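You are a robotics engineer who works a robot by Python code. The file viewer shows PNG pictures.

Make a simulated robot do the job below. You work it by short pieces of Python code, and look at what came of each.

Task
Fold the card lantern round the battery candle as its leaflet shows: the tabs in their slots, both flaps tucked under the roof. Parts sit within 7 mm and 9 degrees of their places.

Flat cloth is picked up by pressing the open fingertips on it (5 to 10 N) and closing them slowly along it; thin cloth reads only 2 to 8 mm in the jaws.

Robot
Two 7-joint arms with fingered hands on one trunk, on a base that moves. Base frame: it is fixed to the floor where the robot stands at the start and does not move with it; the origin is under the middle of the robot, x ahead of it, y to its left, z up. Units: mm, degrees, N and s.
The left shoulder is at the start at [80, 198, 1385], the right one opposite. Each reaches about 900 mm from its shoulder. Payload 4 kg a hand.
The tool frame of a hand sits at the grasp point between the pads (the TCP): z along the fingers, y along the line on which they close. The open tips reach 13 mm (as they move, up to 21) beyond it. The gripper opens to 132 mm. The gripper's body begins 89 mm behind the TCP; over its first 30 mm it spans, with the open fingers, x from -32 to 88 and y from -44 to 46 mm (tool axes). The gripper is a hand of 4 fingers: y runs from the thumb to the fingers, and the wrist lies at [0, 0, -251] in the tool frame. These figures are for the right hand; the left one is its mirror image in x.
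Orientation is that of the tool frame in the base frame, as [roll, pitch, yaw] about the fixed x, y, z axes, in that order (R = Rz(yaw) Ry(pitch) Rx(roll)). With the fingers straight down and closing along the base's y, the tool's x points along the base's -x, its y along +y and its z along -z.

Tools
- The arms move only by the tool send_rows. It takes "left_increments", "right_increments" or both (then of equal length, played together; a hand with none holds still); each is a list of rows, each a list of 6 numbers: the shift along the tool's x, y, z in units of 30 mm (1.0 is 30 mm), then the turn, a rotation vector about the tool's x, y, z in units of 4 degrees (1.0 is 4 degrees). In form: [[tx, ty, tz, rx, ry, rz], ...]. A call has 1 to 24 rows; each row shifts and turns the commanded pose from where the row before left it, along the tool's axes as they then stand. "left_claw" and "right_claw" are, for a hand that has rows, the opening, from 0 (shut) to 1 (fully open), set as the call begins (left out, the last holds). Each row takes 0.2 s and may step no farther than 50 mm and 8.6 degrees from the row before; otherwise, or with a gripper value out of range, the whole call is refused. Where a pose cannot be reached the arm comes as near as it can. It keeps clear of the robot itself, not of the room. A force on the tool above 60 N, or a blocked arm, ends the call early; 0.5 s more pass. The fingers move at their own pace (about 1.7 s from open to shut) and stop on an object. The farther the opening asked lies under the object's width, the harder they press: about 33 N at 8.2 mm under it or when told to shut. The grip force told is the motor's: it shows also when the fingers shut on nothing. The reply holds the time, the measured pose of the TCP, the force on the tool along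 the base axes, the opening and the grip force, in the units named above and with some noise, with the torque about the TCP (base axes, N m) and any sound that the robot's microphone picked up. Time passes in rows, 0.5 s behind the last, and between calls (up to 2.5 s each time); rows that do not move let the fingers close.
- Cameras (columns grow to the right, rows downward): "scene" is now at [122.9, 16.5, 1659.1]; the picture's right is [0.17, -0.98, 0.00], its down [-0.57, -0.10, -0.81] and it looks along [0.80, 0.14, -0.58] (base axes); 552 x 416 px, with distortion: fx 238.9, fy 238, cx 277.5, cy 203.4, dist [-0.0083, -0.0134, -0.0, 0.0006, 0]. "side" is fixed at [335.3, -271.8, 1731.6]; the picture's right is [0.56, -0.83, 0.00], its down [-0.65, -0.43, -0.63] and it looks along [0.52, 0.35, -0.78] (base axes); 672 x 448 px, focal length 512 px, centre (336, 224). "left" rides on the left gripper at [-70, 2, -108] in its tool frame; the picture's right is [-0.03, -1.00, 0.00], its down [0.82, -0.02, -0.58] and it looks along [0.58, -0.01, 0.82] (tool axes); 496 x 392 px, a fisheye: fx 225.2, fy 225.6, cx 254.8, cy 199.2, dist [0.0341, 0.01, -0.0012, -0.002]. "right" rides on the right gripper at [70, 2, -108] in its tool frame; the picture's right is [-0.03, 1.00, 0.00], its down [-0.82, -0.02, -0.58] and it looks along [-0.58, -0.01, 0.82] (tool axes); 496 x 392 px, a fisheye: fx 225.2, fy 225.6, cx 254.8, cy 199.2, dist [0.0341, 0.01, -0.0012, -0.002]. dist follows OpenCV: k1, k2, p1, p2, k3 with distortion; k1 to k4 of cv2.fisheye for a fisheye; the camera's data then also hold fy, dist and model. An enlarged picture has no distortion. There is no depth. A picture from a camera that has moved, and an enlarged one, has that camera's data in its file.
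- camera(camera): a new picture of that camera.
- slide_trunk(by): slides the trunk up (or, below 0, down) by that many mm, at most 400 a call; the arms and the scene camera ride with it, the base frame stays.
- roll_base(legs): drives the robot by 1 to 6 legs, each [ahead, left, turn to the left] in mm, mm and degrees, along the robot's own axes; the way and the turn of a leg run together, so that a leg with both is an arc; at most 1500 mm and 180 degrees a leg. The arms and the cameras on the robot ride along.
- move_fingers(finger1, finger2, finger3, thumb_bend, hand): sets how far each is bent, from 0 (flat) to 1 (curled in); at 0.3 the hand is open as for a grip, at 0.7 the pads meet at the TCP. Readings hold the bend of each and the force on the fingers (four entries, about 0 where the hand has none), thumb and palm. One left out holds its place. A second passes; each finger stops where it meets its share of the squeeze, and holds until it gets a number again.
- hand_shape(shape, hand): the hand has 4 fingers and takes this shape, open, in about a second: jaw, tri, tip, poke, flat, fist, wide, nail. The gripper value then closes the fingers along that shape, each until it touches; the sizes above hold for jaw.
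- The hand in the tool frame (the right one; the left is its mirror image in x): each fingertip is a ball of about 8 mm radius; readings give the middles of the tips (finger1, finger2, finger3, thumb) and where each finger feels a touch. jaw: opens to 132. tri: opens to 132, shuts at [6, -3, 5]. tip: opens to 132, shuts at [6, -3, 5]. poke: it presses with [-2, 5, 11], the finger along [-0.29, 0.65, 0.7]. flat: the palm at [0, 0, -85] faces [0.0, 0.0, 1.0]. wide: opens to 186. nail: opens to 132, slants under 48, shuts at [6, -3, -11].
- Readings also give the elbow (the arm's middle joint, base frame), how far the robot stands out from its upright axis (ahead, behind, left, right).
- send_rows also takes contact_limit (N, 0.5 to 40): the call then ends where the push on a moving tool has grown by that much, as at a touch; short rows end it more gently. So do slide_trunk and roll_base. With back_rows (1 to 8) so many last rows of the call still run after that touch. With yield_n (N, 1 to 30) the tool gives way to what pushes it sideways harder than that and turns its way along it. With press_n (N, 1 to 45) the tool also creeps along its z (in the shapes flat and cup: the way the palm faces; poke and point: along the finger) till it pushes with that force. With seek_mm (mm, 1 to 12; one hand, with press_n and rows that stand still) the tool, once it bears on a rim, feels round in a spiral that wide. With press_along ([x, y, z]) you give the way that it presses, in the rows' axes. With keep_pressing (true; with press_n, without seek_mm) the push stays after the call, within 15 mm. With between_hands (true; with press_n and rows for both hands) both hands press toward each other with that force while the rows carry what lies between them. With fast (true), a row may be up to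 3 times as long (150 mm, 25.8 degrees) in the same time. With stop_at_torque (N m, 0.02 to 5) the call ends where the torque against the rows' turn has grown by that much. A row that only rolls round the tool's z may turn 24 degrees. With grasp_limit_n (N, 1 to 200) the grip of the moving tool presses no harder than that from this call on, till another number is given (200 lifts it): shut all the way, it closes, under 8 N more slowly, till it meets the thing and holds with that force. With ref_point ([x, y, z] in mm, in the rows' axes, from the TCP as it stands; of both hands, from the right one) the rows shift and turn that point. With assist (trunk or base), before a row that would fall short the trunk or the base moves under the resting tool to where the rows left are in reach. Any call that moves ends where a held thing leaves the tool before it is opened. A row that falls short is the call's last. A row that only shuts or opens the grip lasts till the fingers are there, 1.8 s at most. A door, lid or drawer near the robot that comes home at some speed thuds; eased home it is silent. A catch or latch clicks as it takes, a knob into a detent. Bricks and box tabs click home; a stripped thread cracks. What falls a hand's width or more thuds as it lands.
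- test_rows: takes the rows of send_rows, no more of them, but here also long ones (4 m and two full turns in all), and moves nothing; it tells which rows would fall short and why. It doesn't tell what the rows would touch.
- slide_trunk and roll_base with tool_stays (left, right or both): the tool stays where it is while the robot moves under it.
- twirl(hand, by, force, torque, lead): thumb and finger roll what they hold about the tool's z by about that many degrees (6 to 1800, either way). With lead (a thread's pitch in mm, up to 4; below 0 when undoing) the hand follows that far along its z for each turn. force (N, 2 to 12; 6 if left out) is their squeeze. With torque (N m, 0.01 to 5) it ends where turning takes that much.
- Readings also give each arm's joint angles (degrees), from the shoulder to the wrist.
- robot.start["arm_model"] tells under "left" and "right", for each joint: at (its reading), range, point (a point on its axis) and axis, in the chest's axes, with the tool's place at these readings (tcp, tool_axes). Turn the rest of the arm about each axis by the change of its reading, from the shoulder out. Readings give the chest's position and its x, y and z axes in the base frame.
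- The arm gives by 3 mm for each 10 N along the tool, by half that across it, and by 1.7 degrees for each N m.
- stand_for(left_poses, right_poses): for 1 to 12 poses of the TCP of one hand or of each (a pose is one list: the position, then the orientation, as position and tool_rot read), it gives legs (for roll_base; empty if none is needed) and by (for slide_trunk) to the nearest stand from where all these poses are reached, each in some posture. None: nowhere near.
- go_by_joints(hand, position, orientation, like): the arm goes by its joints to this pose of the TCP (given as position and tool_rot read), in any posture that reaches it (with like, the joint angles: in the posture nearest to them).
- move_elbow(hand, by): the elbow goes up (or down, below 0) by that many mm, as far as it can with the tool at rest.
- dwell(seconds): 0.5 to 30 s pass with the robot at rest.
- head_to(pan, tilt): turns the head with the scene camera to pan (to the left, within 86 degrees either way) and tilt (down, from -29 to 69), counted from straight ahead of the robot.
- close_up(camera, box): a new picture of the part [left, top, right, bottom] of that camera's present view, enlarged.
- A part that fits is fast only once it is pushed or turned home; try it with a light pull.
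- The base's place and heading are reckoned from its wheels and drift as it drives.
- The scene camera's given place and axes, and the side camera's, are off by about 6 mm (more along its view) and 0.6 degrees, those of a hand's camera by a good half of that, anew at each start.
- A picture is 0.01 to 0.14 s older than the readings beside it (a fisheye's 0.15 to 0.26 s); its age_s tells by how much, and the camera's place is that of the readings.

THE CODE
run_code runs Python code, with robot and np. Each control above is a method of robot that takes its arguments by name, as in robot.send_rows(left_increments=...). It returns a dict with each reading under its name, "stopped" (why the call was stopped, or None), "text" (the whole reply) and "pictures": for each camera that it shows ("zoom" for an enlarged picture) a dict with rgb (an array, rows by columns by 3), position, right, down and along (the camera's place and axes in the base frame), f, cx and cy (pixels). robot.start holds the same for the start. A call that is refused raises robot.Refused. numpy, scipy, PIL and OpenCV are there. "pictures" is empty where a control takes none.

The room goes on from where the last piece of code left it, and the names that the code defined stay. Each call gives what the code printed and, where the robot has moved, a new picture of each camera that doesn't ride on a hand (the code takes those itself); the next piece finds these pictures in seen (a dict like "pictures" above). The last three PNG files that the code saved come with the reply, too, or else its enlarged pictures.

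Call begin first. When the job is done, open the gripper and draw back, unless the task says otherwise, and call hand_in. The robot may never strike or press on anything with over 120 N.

Request:
begin()

```text
The code runs in /workdir/runs/start0.
clock: 0.0
left_position: [378.4, 259.1, 977.7]
left_tool_rot: [179.9, -0.1, -180.0]
left_force: [0.6, 0.1, -0.4]
left_torque: [0.02, 0.02, 0.02]
left_gripper_width: 132.2
left_finger_force: 0.1
left_shape: jaw
left_bend: [0.3, 0.3, 0.3, 0.3]
left_finger forces: [0.1, 0.0, 0.1, 0.0, 0.0, 0.0]
left_fingertips: [[-18.3, 74.2, 4.8], [18.2, 73.6, 4.5], [17.5, -73.5, 5.8], [-18.2, -73.5, 4.9]]
left_joint angles: [11.6, -37.9, 69.2, 84.9, 112.0, 157.1, -169.5]
left_elbow: [94.3, 202.8, 1126.6]
right_position: [374.3, -103.7, 1003.4]
right_tool_rot: [-180.0, -0.1, -179.9]
right_force: [0.4, -0.3, 0.6]
right_torque: [0.02, 0.01, 0.0]
right_gripper_width: 131.9
right_finger_force: 0.0
right_shape: jaw
right_bend: [0.3, 0.3, 0.3, 0.3]
right_finger forces: [0.0, 0.0, 0.1, 0.1, 0.0, 0.0]
right_fingertips: [[18.0, 74.4, 4.7], [-18.0, 74.0, 5.1], [-18.2, -74.1, 5.1], [17.8, -74.6, 5.0]]
right_joint angles: [-17.7, -41.6, 79.4, 79.2, 109.4, 160.1, 37.1]
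right_elbow: [98.3, -191.6, 1150.9]
trunk travel left (down, up): [-794.0, 46.0]
robot x, y, heading: [2.8, 2.0, -0.0]
stands out: [474.0, 275.0, 342.0, 300.0]
chest position: [1.3, -0.4, 1384.9]
chest axes: [[1.0, 0.0, -0.0011], [0.0, 1.0, -0.0002], [0.0011, 0.0002, 1.0]]
head pan, tilt: [10.0, 35.5]
at 0 s; pictures: scene, side
```

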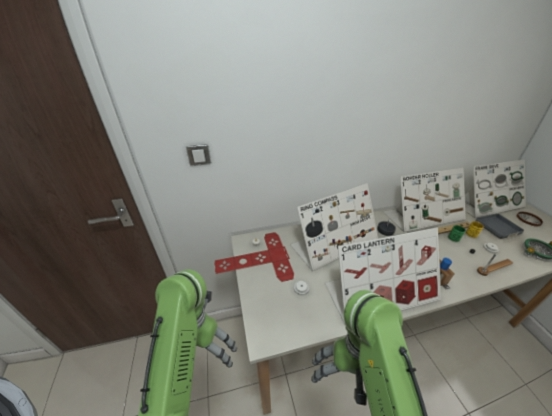

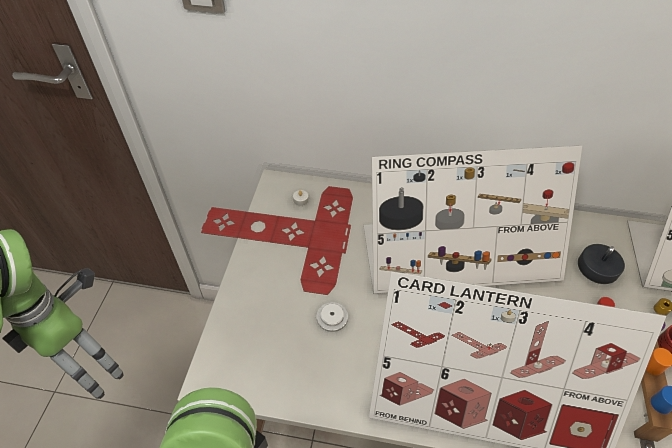

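```python
import numpy as np, cv2
from PIL import Image
print(robot.start.keys())
print(robot.start["arm_model"])
def save(img,name): Image.fromarray(img).save(name)
r=robot.close_up(camera="side", box=[370,270,670,448]); save(r['pictures']['zoom']['rgb'],'a.png'); print(r['pictures']['zoom']['rgb'].shape)
r=robot.close_up(camera="side", box=[190,170,370,340]); save(r['pictures']['zoom']['rgb'],'b.png')
r=robot.close_up(camera="scene", box=[330,222,450,322]); save(r['pictures']['zoom']['rgb'],'c.png')
print({k:v for k,v in r['pictures']['zoom'].items() if k!='rgb'})
```

```text
dict_keys(['stopped', 'text', 'clock', 'left_position', 'left_tool_rot', 'left_force', 'left_torque', 'left_gripper_width', 'left_finger_force', 'left_shape', 'left_bend', 'left_finger forces', 'left_fingertips', 'left_joint angles', 'left_elbow', 'right_position', 'right_tool_rot', 'right_force', 'right_torque', 'right_gripper_width', 'right_finger_force', 'right_shape', 'right_bend', 'right_finger forces', 'right_fingertips', 'right_joint angles', 'right_elbow', 'trunk travel left (down, up)', 'robot x, y, heading', 'stands out', 'chest position', 'chest axes', 'head pan, tilt', 'pictures', 'arm_model'])
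{'left': {'at': [11.55, -37.95, 69.19, 84.92, 112.01, 157.14, -169.54], 'range': [[-107.0, 107.0], [-66.0, 124.0], [-26.0, 95.0], [2.0, 147.0], [-164.0, 164.0], [-164.0, 164.0], [-172.0, 172.0]], 'point': [[78.4, 197.2, 100.3], [78.5, 197.2, 0.3], [-22.5, 176.5, -132.3], [93.1, 200.2, -257.0], [194.5, 220.9, -246.2], [376.9, 258.2, -154.6], [377.0, 258.2, -224.6]], 'axis': [[-0.0011, -0.0002, 1.0], [0.2003, -0.9797, 0.0], [0.2003, -0.9797, 0.0], [0.2003, -0.9797, 0.0], [-0.8789, -0.1797, -0.4418], [-0.8521, 0.1569, 0.4992], [-0.0011, -0.0003, 1.0]], 'slides': [False, False, False, False, False, False, False], 'tcp': [377.2, 258.3, -405.9], 'tool_axes': [[-1.0, -0.0001, -0.0011], [-0.0001, 1.0, 0.0003], [0.0011, 0.0003, -1.0]]}, 'right': {'at': [-17.73, -41.58, 79.4, 79.23, 109.38, 160.05, 37.11], 'range': [[-107.0, 107.0], [-66.0, 124.0], [-26.0, 95.0], [2.0, 147.0], [-164.0, 164.0], [-164.0, 164.0], [-172.0, 172.0]], 'point': [[78.4, -197.9, 100.2], [78.5, -197.9, 0.2], [-27.5, -231.8, -125.6], [97.8, -191.7, -236.0], [196.2, -160.3, -223.5], [372.1, -104.0, -129.0], [372.2, -104.0, -199.0]], 'axis': [[0.0011, 0.0002, -1.0], [0.3045, -0.9525, 0.0001], [0.3045, -0.9525, 0.0001], [0.3045, -0.9525, 0.0001], [0.8477, 0.2711, 0.4559], [0.6912, 0.5226, -0.499], [0.0013, 0.0005, -1.0]], 'slides': [False, False, False, False, False, False, False], 'tcp': [372.5, -103.9, -380.3], 'tool_axes': [[-1.0, 0.0001, -0.0013], [0.0001, 1.0, 0.0005], [0.0013, 0.0005, -1.0]]}}
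(448, 672, 3)
{'position': array([ 122.9,   16.5, 1659.1]), 'right': array([ 1.737e-01, -9.848e-01,  1.000e-04]), 'down': array([-0.5731, -0.1012, -0.8132]), 'along': array([ 0.8008,  0.1413, -0.582 ]), 'f': 976.1, 'cx': -188.6, 'cy': -76.3, 'age_s': 0.037}
at 0 s; pictures: a.png, b.png, c.png
```

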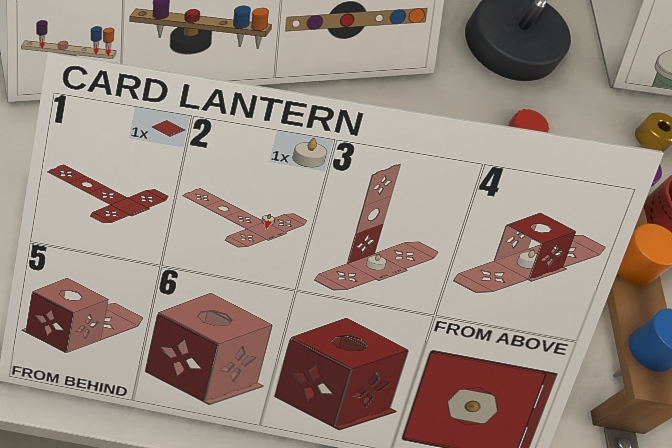

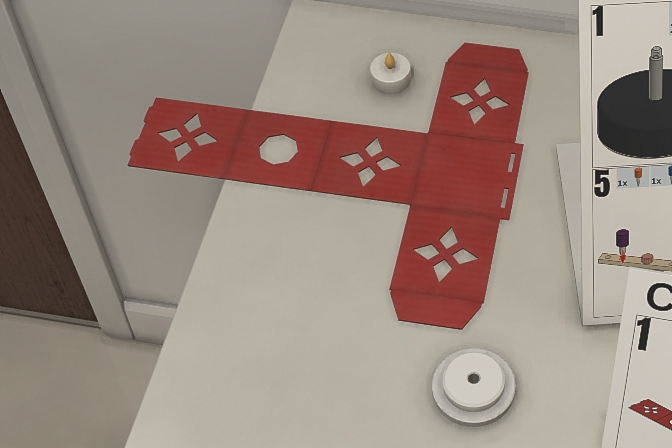

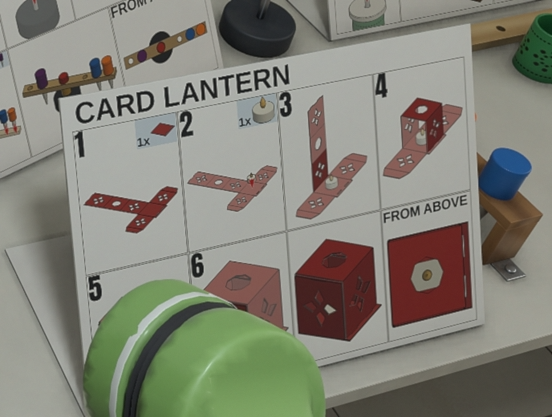

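```python
r=robot.close_up(camera="side", box=[380,300,510,390]); save(r['pictures']['zoom']['rgb'],'a.png')
r=robot.close_up(camera="side", box=[500,315,650,420]); save(r['pictures']['zoom']['rgb'],'b.png')
r=robot.close_up(camera="side", box=[372,360,502,448]); save(r['pictures']['zoom']['rgb'],'c.png')
```

```text
at 0 s; pictures: a.png, b.png, c.png
```

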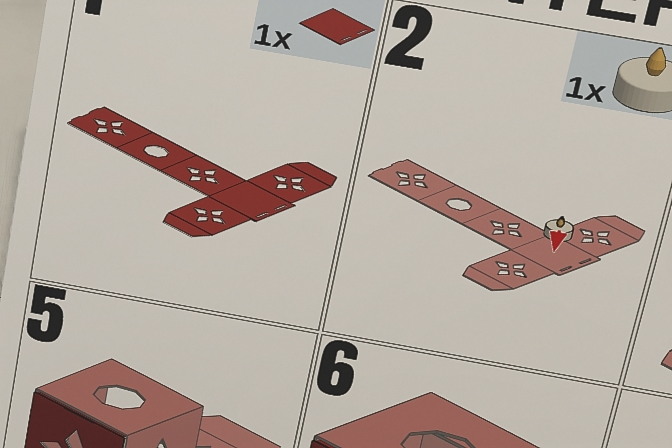

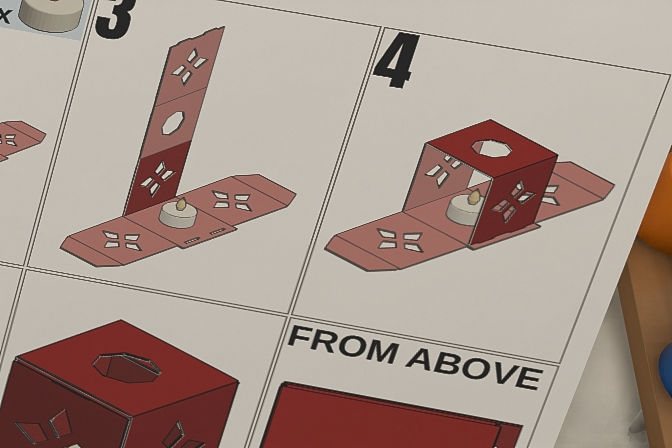

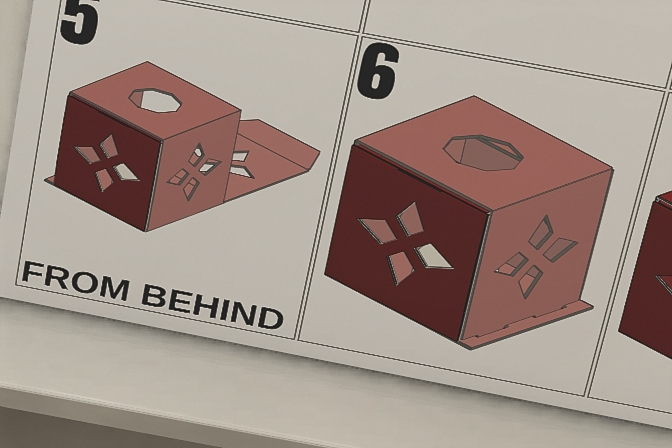

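```python
r=robot.close_up(camera="side", box=[485,375,625,448]); save(r['pictures']['zoom']['rgb'],'a.png')
r=robot.close_up(camera="side", box=[195,190,285,250]); save(r['pictures']['zoom']['rgb'],'b.png')
r=robot.close_up(camera="side", box=[270,180,382,300]); save(r['pictures']['zoom']['rgb'],'c.png')
```

```text
at 0 s; pictures: a.png, b.png, c.png
```

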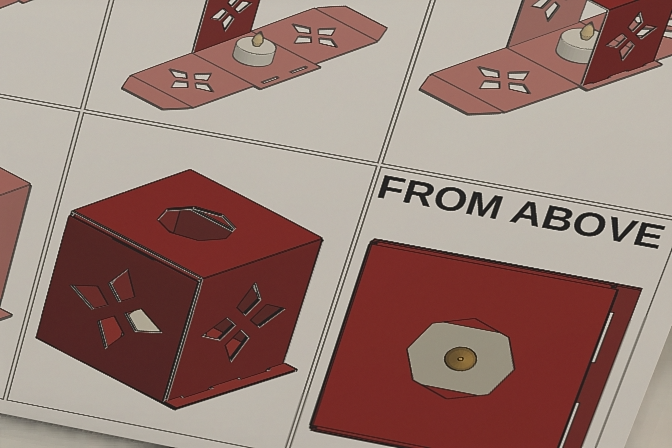

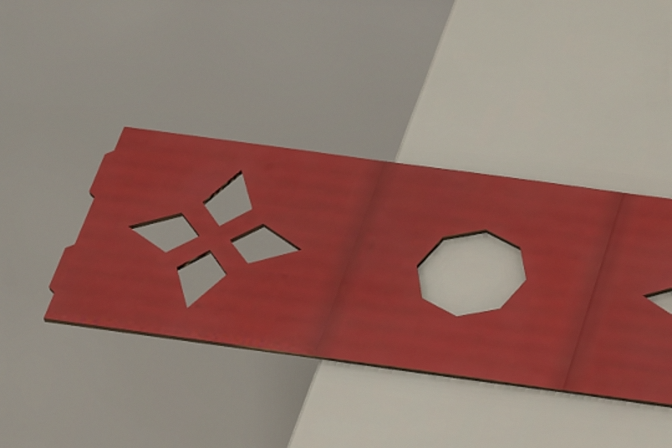

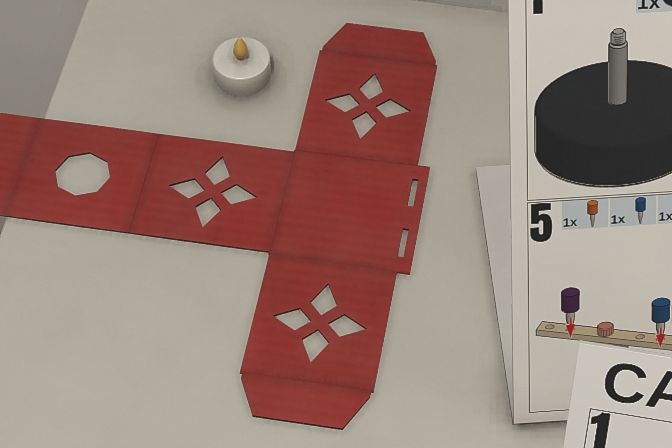

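```python
def cam(p): return {k:v for k,v in p.items() if k!='rgb'}
def zoom(c,box,name=None):
    p=robot.close_up(camera=c,box=box)['pictures']['zoom']
    if name: save(p['rgb'],name)
    return p
def ray(p,uv):
    u,v=uv
    fy=p.get('fy',p['f'])
    if 'dist' in p and p['dist'] is not None:
        K=np.array([[p['f'],0,p['cx']],[0,fy,p['cy']],[0,0,1.]])
        pt=np.array([[[u,v]]],float)
        if 'fish' in str(p.get('model','')):
            x,y=cv2.fisheye.undistortPoints(pt,K,np.array(p['dist'],float))[0,0]
        else:
            x,y=cv2.undistortPoints(pt,K,np.array(p['dist'],float))[0,0]
    else:
        x=(u-p['cx'])/p['f']; y=(v-p['cy'])/fy
    d=np.array(p['along'])+x*np.array(p['right'])+y*np.array(p['down'])
    return np.array(p['position'],float), d/np.linalg.norm(d)
def proj(p,X):
    X=np.atleast_2d(np.array(X,float))-np.array(p['position'])
    c=np.stack([X@np.array(p['right']),X@np.array(p['down']),X@np.array(p['along'])],1)
    fy=p.get('fy',p['f'])
    K=np.array([[p['f'],0,p['cx']],[0,fy,p['cy']],[0,0,1.]])
    if 'dist' in p and p['dist'] is not None:
        if 'fish' in str(p.get('model','')):
            r=np.hypot(c[:,0],c[:,1]); th=np.arctan2(r,c[:,2]); k=p['dist']
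            td=th*(1+k[0]*th**2+k[1]*th**4+k[2]*th**6+k[3]*th**8)
            return np.stack([p['cx']+p['f']*td*c[:,0]/np.maximum(r,1e-9),p['cy']+fy*td*c[:,1]/np.maximum(r,1e-9)],1)
        return cv2.projectPoints(c,np.zeros(3),np.zeros(3),K,np.array(p['dist'],float))[0][:,0]
    return np.stack([p['cx']+p['f']*c[:,0]/c[:,2],p['cy']+fy*c[:,1]/c[:,2]],1)
def onz(p,uv,z):
    o,d=ray(p,uv); return o+d*(z-o[2])/d[2]
def tri(*pairs):
    A=np.zeros((3,3));b=np.zeros(3);R=[]
    for p,uv in pairs:
        o,d=ray(p,uv); M=np.eye(3)-np.outer(d,d); A+=M;b+=M@o;R.append((o,M))
    X=np.linalg.solve(A,b)
    return X,[round(float(np.linalg.norm(M@(X-o))),1) for o,M in R]
np.set_printoptions(precision=1,suppress=True,linewidth=160)
zs=zoom('side',[190,170,370,340],'a.png')
zc=zoom('scene',[208,222,320,306],'b.png')
print(cam(zs),cam(zc))
for k,p in robot.start['pictures'].items(): print(k,cam(p))
```

```text
{'position': array([ 335.3, -271.8, 1731.6]), 'right': array([ 0.6, -0.8,  0. ]), 'down': array([-0.6, -0.4, -0.6]), 'along': array([ 0.5,  0.4, -0.8]), 'f': 1349.3, 'cx': 483.6, 'cy': 142.3, 'age_s': 0.108} {'position': array([ 122.9,   16.5, 1659.1]), 'right': array([ 0.2, -1. ,  0. ]), 'down': array([-0.6, -0.1, -0.8]), 'along': array([ 0.8,  0.1, -0.6]), 'f': 1173.2, 'cx': 342.7, 'cy': -91.1, 'age_s': 0.037}
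scene {'position': array([ 122.9,   16.5, 1659.1]), 'right': array([ 0.2, -1. ,  0. ]), 'down': array([-0.6, -0.1, -0.8]), 'along': array([ 0.8,  0.1, -0.6]), 'f': 238.9, 'cx': 277.5, 'cy': 203.4, 'fy': 238.0, 'dist': array([-0., -0., -0.,  0.,  0.]), 'model': 'radial', 'age_s': 0.037}
right {'position': array([ 304.5, -102.2, 1111.1]), 'right': array([ 0.,  1., -0.]), 'down': array([ 0.8, -0. ,  0.6]), 'along': array([ 0.6, -0. , -0.8]), 'f': 225.2, 'cx': 254.8, 'cy': 199.2, 'fy': 225.6, 'dist': array([ 0.,  0., -0., -0.]), 'model': 'fisheye', 'age_s': 0.193}
left {'position': array([ 449.3,  260.5, 1083.6]), 'right': array([ 0., -1.,  0.]), 'down': array([-0.8, -0. ,  0.6]), 'along': array([-0.6, -0. , -0.8]), 'f': 225.2, 'cx': 254.8, 'cy': 199.2, 'fy': 225.6, 'dist': array([ 0.,  0., -0., -0.]), 'model': 'fisheye', 'age_s': 0.213}
side {'position': array([ 335.3, -271.8, 1731.6]), 'right': array([ 0.6, -0.8,  0. ]), 'down': array([-0.6, -0.4, -0.6]), 'along': array([ 0.5,  0.4, -0.8]), 'f': 512.0, 'cx': 336.0, 'cy': 224.0, 'age_s': 0.108}
at 0 s; pictures: a.png, b.png
```

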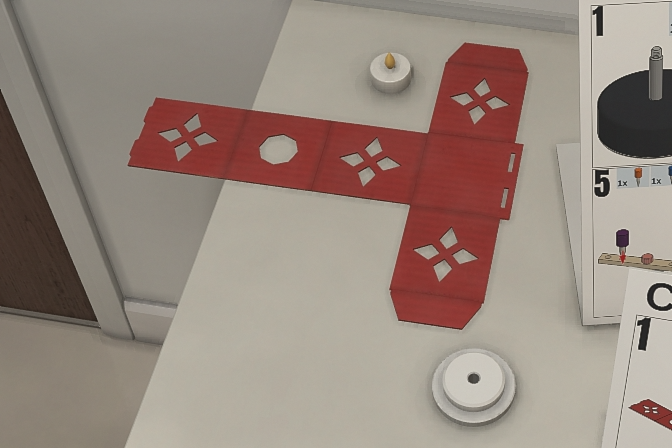

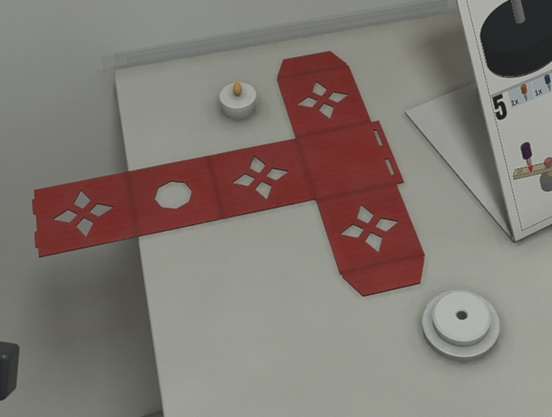

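```python
pts={'endfar':((156,98),(35,190)),'endnear':((128,165.5),(39.5,256.5)),'hole':((278.5,149.5),(173.5,195)),
'base_bf':((429,133),(297,139)),'base_bn':((410,205),(316,199)),'lip_f':((523,144),(380,121)),'lip_n':((509,219.5),(404,182.5)),
'nflap1':((398,320),(363,296)),'nflap2':((462,329),(420,284)),'fflap1':((464,43),(284,59)),'fflap2':((519,50),(331,52)),
'flame':((390,54),(237,83)),'disc':((474,378),(461,315)),'tablecorner':((291,-2),(114,69)),'leafcorner':((557,144),(405,111))}
for k,(a,b) in pts.items():
    print(k,*tri((zs,a),(zc,b)))
```

```text
endfar [865.3 468.4 732.6] [5.1, 5.1]
endnear [788.3 432.8 732.6] [5.5, 5.5]
hole [879.2 325.6 737.9] [5.0, 5.0]
base_bf [970.9 217.4 743. ] [5.1, 5.1]
base_bn [890.3 181.  748. ] [4.8, 4.8]
lip_f [1004.4  133.8  750.5] [4.8, 4.8]
lip_n [925.5  97.6 749.6] [5.0, 5.0]
nflap1 [785.  117.  751.2] [5.6, 5.6]
nflap2 [808.1  67.6 750.2] [6.0, 6.0]
fflap1 [1084.6  255.6  745.4] [3.6, 3.6]
fflap2 [1108.7  205.8  742.9] [4.1, 4.1]
flame [1011.3  290.9  772.7] [4.4, 4.4]
disc [766.2  26.9 771. ] [5.7, 5.7]
tablecorner [1044.1  444.8  736.3] [3.5, 3.5]
leafcorner [1024.4  109.1  748.5] [3.8, 3.8]
at 0 s; pictures: none, as the robot has not moved
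```

```python
S=robot.start['pictures']['scene']; SD=robot.start['pictures']['side']
for k,uv in {'fl':(250,362),'bl':(231,234),'fr':(552,273),'mid':(400,322)}.items(): print(k,onz(S,uv,745))
for k,uv in {'fl':(180,398),'bl':(266,165),'fr':(400,440)}.items(): print('side',k,onz(SD,uv,745))
print('leg',onz(S,(266,413),0), onz(S,(513,325),0))
r=robot.head_to(pan=15,tilt=62)
print(r['text'])
```

```text
fl [444.  168.7 745. ]
bl [1045.8  442.7  745. ]
fr [ 1041.1 -1162.3   745. ]
mid [ 679.4 -369.3  745. ]
side fl [464.9 180.8 745. ]
side bl [1058.7  445.4  745. ]
side fr [ 635.3 -212.2  745. ]
leg [477.2 142.5   0. ] [ 1229.9 -1484.6     0. ]
clock: 1.3
left_position: [378.4, 259.2, 978.1]
left_tool_rot: [179.9, -0.1, -180.0]
left_force: [-0.4, 0.2, 0.3]
left_torque: [0.01, 0.0, 0.03]
left_gripper_width: 132.2
left_finger_force: 0.2
left_shape: jaw
left_bend: [0.3, 0.3, 0.3, 0.3]
left_finger forces: [0.0, 0.1, 0.0, 0.1, 0.0, 0.0]
left_fingertips: [[-18.3, 74.2, 4.8], [18.2, 73.6, 4.5], [17.5, -73.5, 5.8], [-18.2, -73.5, 4.9]]
left_joint angles: [11.6, -38.0, 69.4, 84.7, 111.9, 157.3, -169.7]
left_elbow: [93.9, 204.5, 1128.6]
right_position: [374.6, -103.6, 1003.4]
right_tool_rot: [-180.0, -0.2, -179.9]
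right_force: [1.4, -0.1, -1.1]
right_torque: [0.0, 0.0, -0.02]
right_gripper_width: 131.9
right_finger_force: 0.1
right_shape: jaw
right_bend: [0.3, 0.3, 0.3, 0.3]
right_finger forces: [0.1, 0.1, 0.1, 0.0, 0.1, 0.1]
right_fingertips: [[18.0, 74.4, 4.7], [-18.0, 74.0, 5.1], [-18.2, -74.1, 5.1], [17.8, -74.6, 5.0]]
right_joint angles: [-17.7, -41.5, 79.5, 79.0, 109.3, 160.1, 37.1]
right_elbow: [100.4, -191.0, 1151.6]
trunk travel left (down, up): [-794.0, 46.0]
robot x, y, heading: [2.8, 2.0, -0.0]
stands out: [474.0, 275.0, 342.0, 300.0]
chest position: [1.3, -0.4, 1384.9]
chest axes: [[1.0, 0.0, -0.0011], [0.0, 1.0, -0.0002], [0.0011, 0.0002, 1.0]]
head pan, tilt: [15.1, 62.0]
at 1 s; pictures: scene, side
```

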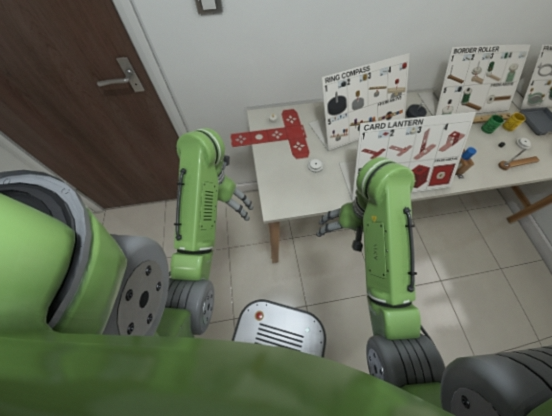

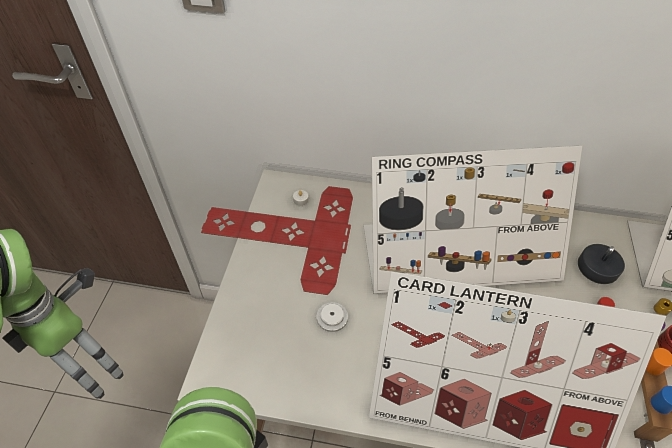

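```python
r=robot.head_to(pan=60,tilt=45)
save(robot.camera(camera='scene')['pictures']['scene']['rgb'],'a.png')
r=robot.head_to(pan=86,tilt=50)
save(robot.camera(camera='left')['pictures']['left']['rgb'],'b.png')
save(robot.camera(camera='right')['pictures']['right']['rgb'],'c.png')
```

```text
at 4 s; pictures: scene, side, a.png, b.png, c.png
```

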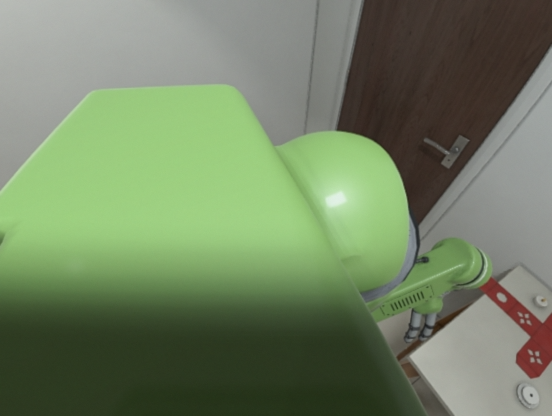

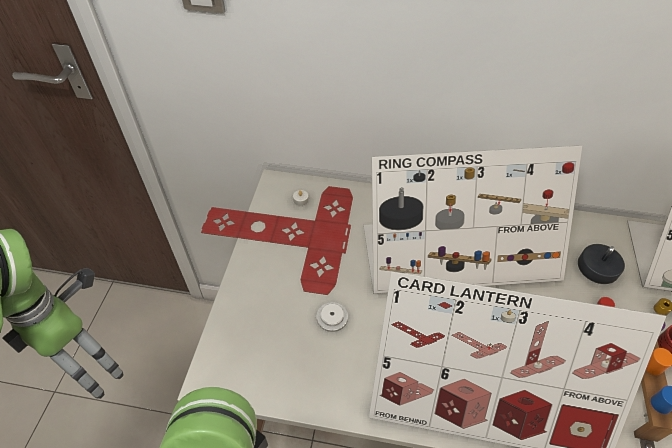

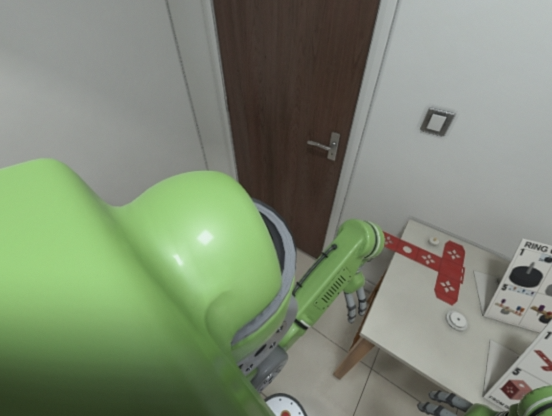

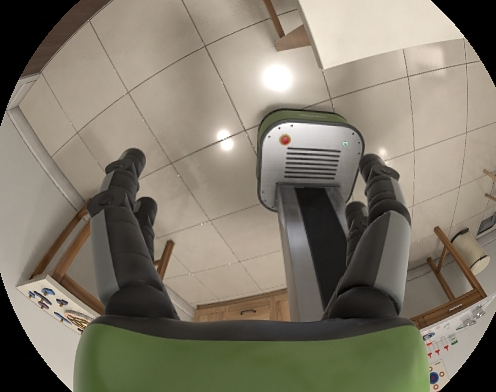

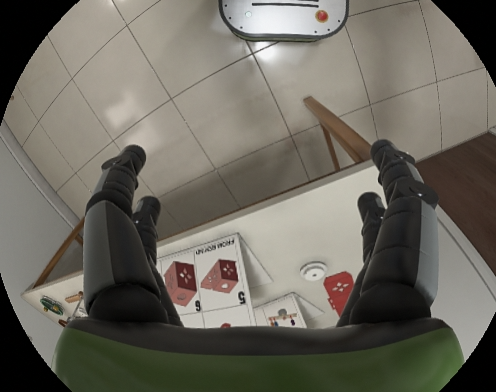

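```python
from scipy.spatial.transform import Rotation as Rot
from scipy.optimize import least_squares
AM=robot.start['arm_model']
def fk_chest(h,q):
    m=AM[h]; R=np.eye(3); t=np.zeros(3); P=[]
    for i in range(7):
        a=np.array(m['axis'][i]); a=a/np.linalg.norm(a); p=np.array(m['point'][i])
        P.append(R@p+t)
        Ri=Rot.from_rotvec(a*np.radians(q[i]-m['at'][i])).as_matrix()
        t=t+R@(p-Ri@p); R=R@Ri
    return R@np.array(m['tcp'])+t, R@np.array(m['tool_axes']).T, np.array(P)
ST={}
def upd(r):
    for k,v in r.items():
        if k not in('pictures','text'): ST[k]=v
    return r
upd(r)
def chest(): return np.array(ST['chest position']), np.array(ST['chest axes']).T
def fk(h,q,ch=None):
    c,C=ch if ch is not None else chest()
    p,R,P=fk_chest(h,q); return C@p+c, C@R, P@C.T+c
def rpy2R(a): return Rot.from_euler('xyz',a,degrees=True).as_matrix()
def R2rpy(R): return Rot.from_matrix(R).as_euler('xyz',degrees=True)
def pose(h): return np.array(ST[h+'_position'],float), rpy2R(ST[h+'_tool_rot'])
for h in('left','right'):
    p,R,P=fk(h,ST[h+'_joint angles']); print(p,R2rpy(R),ST[h+'_position'],ST[h+'_elbow']); print(P)
def ik(h,p,R,q0,ch=None,w=0.02,margin=3):
    rg=np.array(AM[h]['range']); lo=rg[:,0]+margin; hi=rg[:,1]-margin
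    q0=np.clip(np.array(q0,float),lo+1e-3,hi-1e-3)
    def f(q):
        pp,RR,_=fk(h,q,ch)
        return np.r_[pp-p,Rot.from_matrix(RR@R.T).as_rotvec()*200,w*(q-q0)]
    s=least_squares(f,q0,bounds=(lo,hi),max_nfev=60)
    return s.x, np.linalg.norm(s.fun[:6])
# leaflets
for k,uv in {'compass_tl':((372,157),(297,207)),'compass_bl':((375,292),(313,270)),'lantern_tl':((391,274),(336,245)),'lantern_bl':((370,421),None)}.items():
    if uv[1] is not None: print(k,*tri((SD,uv[0]),(S,uv[1])))
    else: print(k,onz(SD,uv[0],748))
print('handle',*tri((SD,(15,76)),(S,(88,222))))
```

```text
[377.9 258.  978.6] [-179.9   -0.1 -180. ] [378.4, 259.2, 978.1] [93.9, 204.5, 1128.6]
[[  79.8  196.9 1485.1]
 [  79.8  196.9 1385.1]
 [ -21.4  176.  1252.7]
 [  94.3  199.9 1128.2]
 [ 195.7  220.7 1138.7]
 [ 378.3  258.2 1229.9]
 [ 378.2  258.1 1159.9]]
[ 373.8 -104.5 1004.2] [-180.    -0.   179.9] [374.6, -103.6, 1003.4] [97.4, -189.7, 1146.7]
[[  79.8 -198.2 1485.1]
 [  79.8 -198.2 1385.1]
 [ -26.2 -232.  1259.2]
 [  99.3 -191.9 1149.1]
 [ 197.8 -160.6 1161.4]
 [ 373.9 -104.3 1255.5]
 [ 373.9 -104.4 1185.5]]
compass_tl [ 987.4   81.  1023.7] [1.7, 1.7]
compass_bl [866.7 -17.7 761.8] [5.3, 5.3]
lantern_tl [ 770.9  -87.1 1025.9] [1.5, 1.5]
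lantern_bl [ 632.8 -148.6  748. ]
handle [ 805.3 1040.7  943.4] [0.4, 0.4]
at 4 s; pictures: none, as the robot has not moved
```

```python
PL=robot.camera(camera='left')['pictures']['left']
TH=np.radians(24.3); TO=np.array([455,175,0.]); TR=np.array([[np.cos(TH),-np.sin(TH),0],[np.sin(TH),np.cos(TH),0],[0,0,1]])
def toT(p): return (np.array(p,float)-TO)@TR
def frT(p): return np.array(p,float)@TR.T+TO
for k,uv,z in [('leg1',(170,242),0),('leg2',(88,207),0),('wallcorner',(35,82),0),('tabletopcorner',(17,287),745),('tabletop2',(75,330),745),('ourleg',(278,45),0),('baseFL',(262,122),250),('baseFR',(365,138),250),('baseBL',(258,205),250),('baseBR',(352,205),250)]:
    p=onz(PL,uv,z); print(k,p,toT(p))
```

```text
leg1 [-717.4  847.8    0. ] [-791.7 1095.7    0. ]
leg2 [-418.2 1452.4    0. ] [-270.2 1523.6    0. ]
wallcorner [ 501.  1562.4    0. ] [ 612.9 1245.5    0. ]
tabletopcorner [-413.  1551.2  745. ] [-224.8 1611.4  745. ]
tabletop2 [-829.4 1367.   745. ] [-680.1 1615.   745. ]
ourleg [511.1 157.1   0. ] [ 43.8 -39.4   0. ]
baseFL [212.  225.9 250. ] [-200.6  146.4  250. ]
baseFR [ 175.7 -204.5  250. ] [-410.7 -231.   250. ]
baseBL [-177.3  229.1  250. ] [-554.   309.5  250. ]
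baseBR [-169.5 -234.3  250. ] [-737.6 -116.   250. ]
at 4 s; pictures: none, as the robot has not moved
```

```python
robot.head_to(pan=0,tilt=55)
r=upd(robot.roll_base(legs=[[0,450,0],[0,0,-65.7],[40,330,0]]))
print(r['stopped'],r['robot x, y, heading'],r['stands out'], toT(r['chest position']))
```

```text
None [326.9, 557.2, -65.9] [475.0, 275.0, 343.0, 299.0] [  46.2  400.2 1384.8]
at 14 s; pictures: scene, side
```

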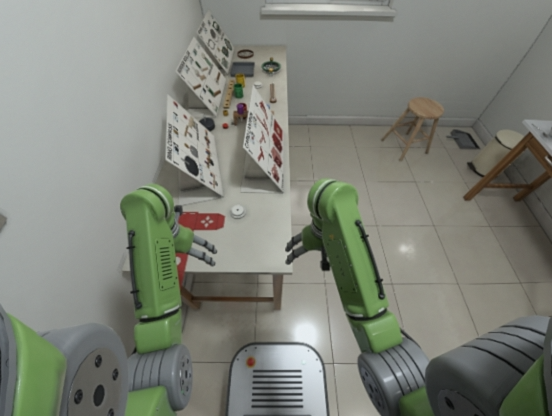

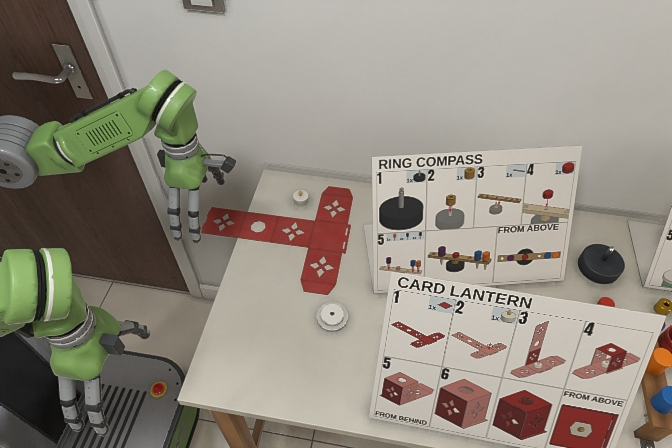

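```python
r=upd(robot.roll_base(legs=[[60,180,0]]))
print(r['stopped'],r['robot x, y, heading'],r['stands out'], toT(r['chest position']))
def rows_between(p0,R0,p1,R1,n):
    rows=[]; rv=Rot.from_matrix(R0.T@R1).as_rotvec()/n; dR=Rot.from_rotvec(rv).as_matrix(); R=R0.copy()
    for i in range(n):
        rows.append(list(R.T@(p1-p0)/n/30)+list(np.degrees(rv)/4)); R=R@dR
    return [[float(x) for x in r] for r in rows]
def ang(R0,R1): return np.degrees(np.linalg.norm(Rot.from_matrix(R0.T@R1).as_rotvec()))
def poseT(h):
    p,R=pose(h); return toT(p),TR.T@R
def RT(z,y=None,x=None):
    z=np.array(z,float); z/=np.linalg.norm(z)
    if y is not None:
        y=np.array(y,float); y-=z*(y@z); y/=np.linalg.norm(y); x=np.cross(y,z)
    else:
        x=np.array(x,float); x-=z*(x@z); x/=np.linalg.norm(x); y=np.cross(z,x)
    return np.stack([x,y,z],1)
def status(h):
    p,R=poseT(h)
    print(h,'T',p,'x',np.round(R[:,0],2).tolist(),'y',np.round(R[:,1],2).tolist(),'z',np.round(R[:,2],2).tolist(),'F',np.array(ST[h+'_force'])@TR,'w',ST[h+'_gripper_width'],'ff',ST[h+'_finger_force'],'stop',ST['stopped'])
def move(h,pT,RTm=None,step=25,astep=6,claw=None,quiet=False,still=0,**kw):
    p0,R0=pose(h); p1=frT(pT); R1=R0 if RTm is None else TR@RTm
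    n=int(max(1,np.ceil(np.linalg.norm(p1-p0)/step),np.ceil(ang(R0,R1)/astep)))
    rows=rows_between(p0,R0,p1,R1,n)+[[0.]*6]*still
    for i in range(0,len(rows),24):
        a={h+'_increments':rows[i:i+24]}
        if claw is not None: a[h+'_claw']=claw
        r=upd(robot.send_rows(**a,**kw))
        if r['stopped']: break
    if not quiet or r['stopped']: status(h)
    return r
def check(h,path,ch=None,q=None,verbose=True):
    q=np.array(ST[h+'_joint angles']) if q is None else q
    out=[]
    for pT,Rm in path:
        q,e=ik(h,frT(pT),TR@Rm,q,ch); out.append((q,e))
        if verbose:
            P=fk(h,q,ch)[2]; print(np.round(pT),'err %.1f'%e,np.round(q),'elbow',np.round(toT(P[3])),'wrist',np.round(toT(P[5])))
    return out
status('left');status('right')
print(ST['left_joint angles'],ST['right_joint angles'])
```

```text
None [518.7, 581.5, -66.2] [475.0, 275.0, 344.0, 298.0] [ 228.5  338.8 1385.3]
left T [485.2 -40.  977.2] x [0.0, 1.0, -0.0] y [1.0, -0.0, -0.0] z [-0.0, 0.0, -1.0] F [0.4 0.4 0.5] w 132.2 ff 0.1 stop None
right T [ 122.7  -34.4 1004.1] x [0.0, 1.0, 0.0] y [1.0, -0.0, -0.0] z [-0.0, 0.0, -1.0] F [-0.6  1.   0.3] w 131.9 ff 0.1 stop None
[11.6, -37.9, 69.3, 84.7, 111.9, 157.2, -169.6] [-17.8, -41.5, 79.5, 79.0, 109.3, 160.1, 37.1]
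at 17 s; pictures: scene, side
```

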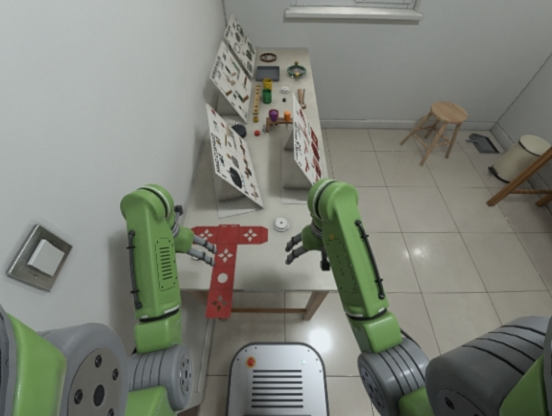

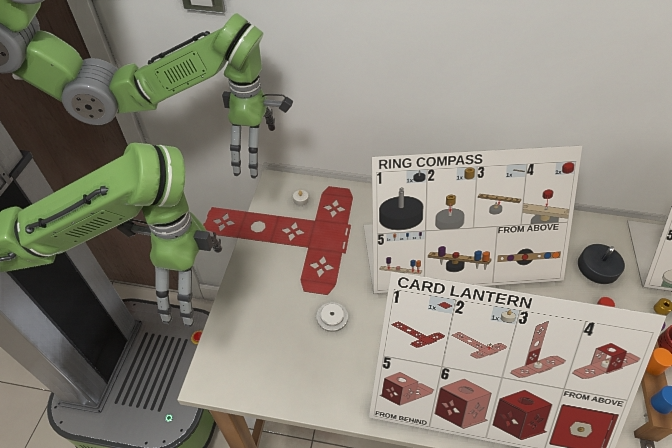

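```python
r=upd(robot.slide_trunk(by=-80)); status('left'); status('right')
Rd=RT([0,0,-1],y=[1,0,0])
check('left',[(np.array([460,-100,890]),Rd),(np.array([440,-160,880]),Rd),(np.array([554,-123,760]),Rd)])
move('left',[440,-150,890],Rd)
print(ST['left_joint angles'])
P1=robot.camera(camera='left')['pictures']['left']; save(P1['rgb'],'a.png')
```

```text
left T [483.5 -39.9 897.8] x [0.0, 1.0, 0.0] y [1.0, -0.0, -0.0] z [-0.0, 0.0, -1.0] F [0.1 0.2 0.3] w 132.2 ff 0.1 stop None
right T [122.2 -35.3 924.1] x [0.0, 1.0, 0.0] y [1.0, -0.0, 0.0] z [0.0, 0.0, -1.0] F [-0.2 -0.4 -0.2] w 131.9 ff 0.0 stop None
[ 460 -100  890] err 0.0 [   6.  -22.   60.   77.  113.  156. -163.] elbow [ 430.  189. 1041.] wrist [ 460. -100. 1141.]
[ 440 -160  880] err 0.0 [   3.   -6.   49.   70.  118.  150. -154.] elbow [ 428.  134. 1043.] wrist [ 440. -160. 1131.]
[ 554 -123  760] err 0.0 [  19.   -5.   33.   69.  139.  120. -150.] elbow [ 454.  167. 1009.] wrist [ 554. -123. 1011.]
left T [ 440.3 -149.1  889.8] x [0.0, 1.0, 0.0] y [1.0, -0.0, -0.0] z [-0.0, 0.0, -1.0] F [-0.4 -0.8 -0.4] w 132.2 ff 0.1 stop None
[2.6, -14.3, 62.4, 61.5, 125.0, 141.5, -147.6]
at 20 s; pictures: scene, side, a.png
```

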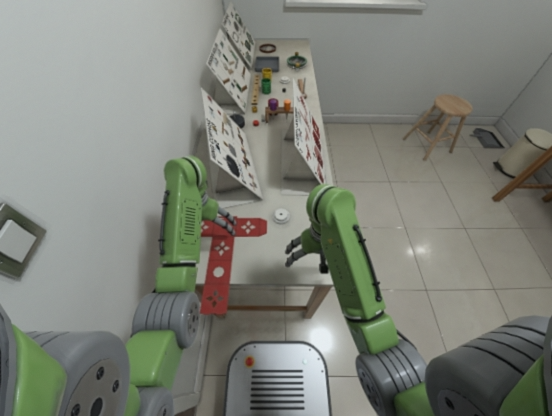

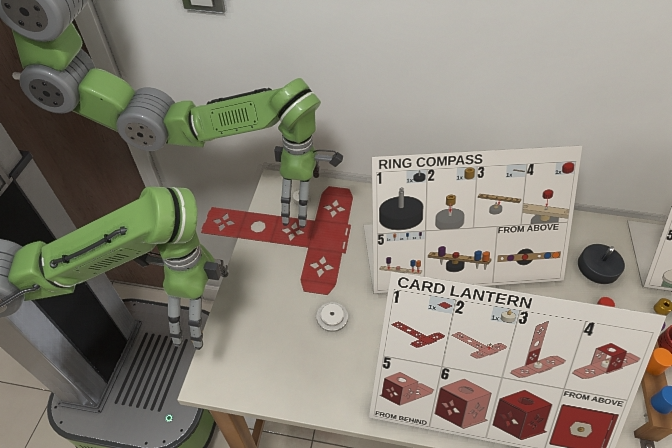

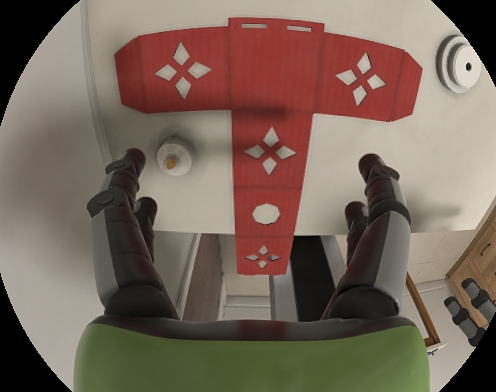

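```python
A1=zoom('left',[200,0,350,130],'a.png'); print(cam(A1))
A2=zoom('left',[100,10,260,190]); A3=zoom('left',[300,10,450,140]); A4=zoom('left',[210,160,320,290])
move('left',[500,-150,850],Rd)
P2=robot.camera(camera='left')['pictures']['left']; save(P2['rgb'],'c.png')
def boxfor(p,pts,m=8):
    uv=proj(p,[frT(x) for x in pts]); return [float(max(0,uv[:,0].min()-m)),float(max(0,uv[:,1].min()-m)),float(min(p['rgb'].shape[1],uv[:,0].max()+m)),float(min(p['rgb'].shape[0],uv[:,1].max()+m))]
B1=zoom('left',boxfor(P2,[[390,-270,745],[490,-270,745],[390,-160,745],[490,-160,745]]),'b.png')
```

```text
{'position': array([947.4, 156.4, 995.6]), 'right': array([-0.9, -0.4, -0. ]), 'down': array([-0.4,  0.7,  0.6]), 'along': array([-0.2,  0.5, -0.8]), 'f': 532.9, 'cx': 175.8, 'cy': 664.3, 'age_s': 0.236}
left T [ 499.2 -150.8  850.9] x [-0.0, 1.0, 0.0] y [1.0, 0.0, -0.0] z [-0.0, 0.0, -1.0] F [-0.   0.7 -0.4] w 132.2 ff 0.1 stop None
at 22 s; pictures: scene, side, a.png, c.png, b.png
```

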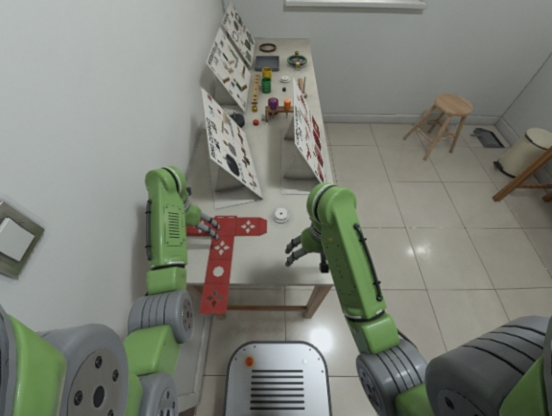

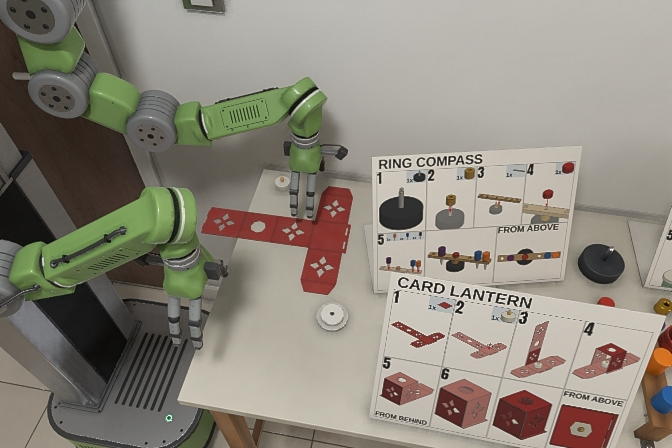

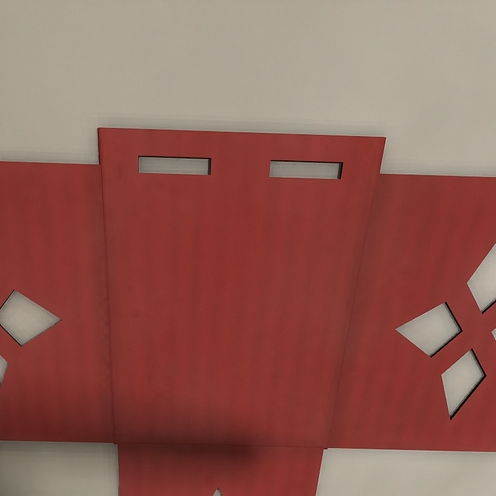

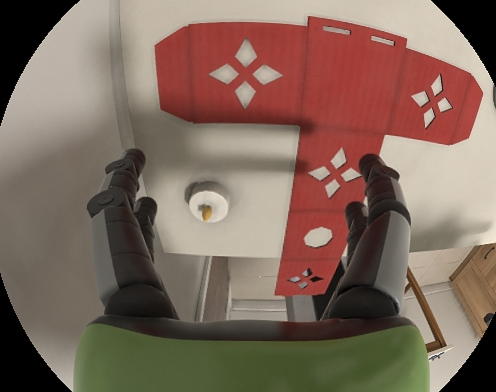

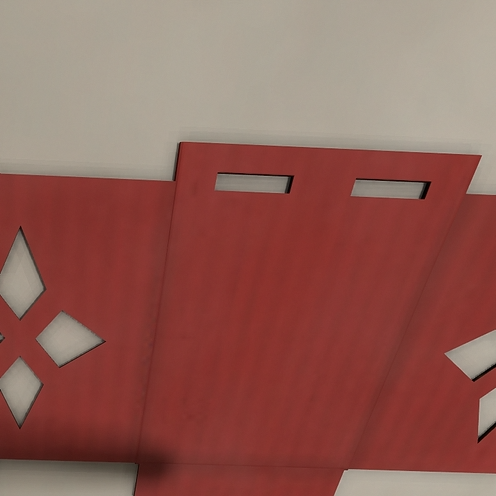

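```python
print('P1',toT(onz(P1,(174,157),760)),'P2',toT(onz(P2,(208,203),760)))
print('side0',toT(onz(SD,(300,197),760)),'side now',toT(onz(SD,(282,181),760)))
for k,(a,b) in {'lipL':((98,127),(180,141.5)),'lipR':((386,137),(482,155)),'bL':((116,443),(139,464)),'bR':((326,448),(345,470))}.items():
    X,e=tri((A1,a),(B1,b)); print(k,toT(X),e)
z=zoom('side',[250,140,350,230],'a.png')
z=zoom('left',[150,150,270,260],'b.png')
print(r['text'][-300:])
```

```text
P1 [ 534.6 -111.3  760. ] P2 [547.6 -76.3 760. ]
side0 [ 549.6 -121.7  760. ] side now [596.5 -63.6 760. ]
lipL [ 464.3 -256.2  782.1] [0.0, 0.0]
lipR [ 380.8 -256.3  780. ] [0.1, 0.1]
bL [ 462.7 -171.1  783.4] [0.3, 0.3]
bR [ 381.8 -169.7  778.3] [0.2, 0.2]
.2, 1069.9]
trunk travel left (down, up): [-714.0, 126.0]
robot x, y, heading: [518.5, 581.5, -66.2]
stands out: [474.0, 275.0, 342.0, 300.0]
chest position: [521.1, 576.0, 1306.7]
chest axes: [[0.4087, -0.9127, -0.0011], [0.9127, 0.4087, -0.0003], [0.0007, -0.0009, 1.0]]
head pan, tilt: [0.1, 55.1]
at 22 s; pictures: a.png, b.png
```

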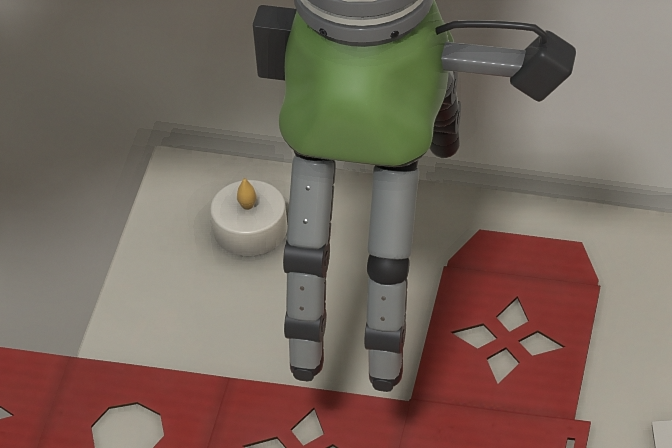

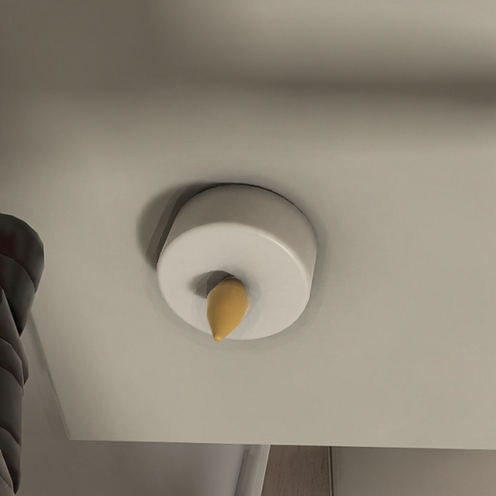

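```python
z1=zoom('side',[250,140,350,230],'a.png')
z2=zoom('left',[150,150,270,260],'b.png')
for k,a,b in [('flame',(246,179),(218,342)),('corner',(155,147),(70,438))]:
    X,e=tri((z1,a),(z2,b)); print(k,toT(X),e)
print(toT(z2['position']),toT(P2['position']),toT(P1['position']))
print(ST.keys())
P3=robot.camera(camera='left')['pictures']['left']; save(P3['rgb'],'c.png')
```

```text
flame [550.2 -82.8 819. ] [7.7, 7.7]
corner [607.1 -14.1 781.9] [1.1, 1.1]
[ 500.6 -222.3  956.1] [ 500.6 -222.2  956.1] [ 441.1 -219.6  995.6]
dict_keys(['stopped', 'clock', 'left_position', 'left_tool_rot', 'left_force', 'left_torque', 'left_gripper_width', 'left_finger_force', 'left_shape', 'left_bend', 'left_finger forces', 'left_fingertips', 'left_joint angles', 'left_elbow', 'right_position', 'right_tool_rot', 'right_force', 'right_torque', 'right_gripper_width', 'right_finger_force', 'right_shape', 'right_bend', 'right_finger forces', 'right_fingertips', 'right_joint angles', 'right_elbow', 'trunk travel left (down, up)', 'robot x, y, heading', 'stands out', 'chest position', 'chest axes', 'head pan, tilt', "left joints allow a turn about the tool's z of"])
at 22 s; pictures: a.png, b.png, c.png
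```

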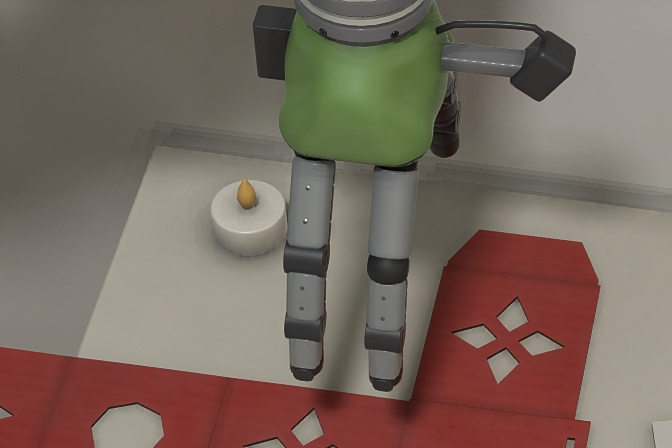

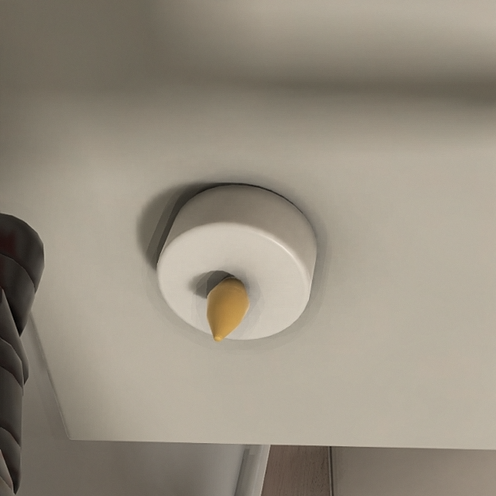

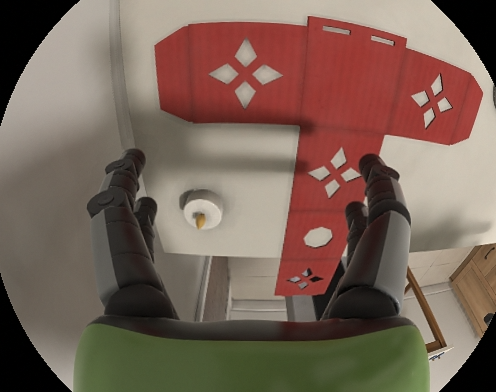

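```python
r=upd(robot.dwell(seconds=1.5)); print(r['text'][-200:]); status('left')
z1=zoom('side',[250,140,350,230],'a.png')
z2=zoom('left',[150,150,270,260],'b.png')
P3=robot.camera(camera='left')['pictures']['left']; save(P3['rgb'],'c.png')
```

```text
]
stands out: [585.0, 275.0, 359.0, 299.0]
chest position: [521.9, 575.9, 1317.5]
chest axes: [[0.4087, -0.9127, -0.0016], [0.9127, 0.4087, -0.0003], [0.001, -0.0013, 1.0]]
head pan, tilt: [0.1, 55.1]
left T [ 499.2 -150.8  850.9] x [-0.0, 1.0, 0.0] y [1.0, 0.0, -0.0] z [-0.0, 0.0, -1.0] F [0.2 0.  0.1] w 132.2 ff 0.0 stop None
at 23 s; pictures: scene, side, a.png, b.png, c.png
```

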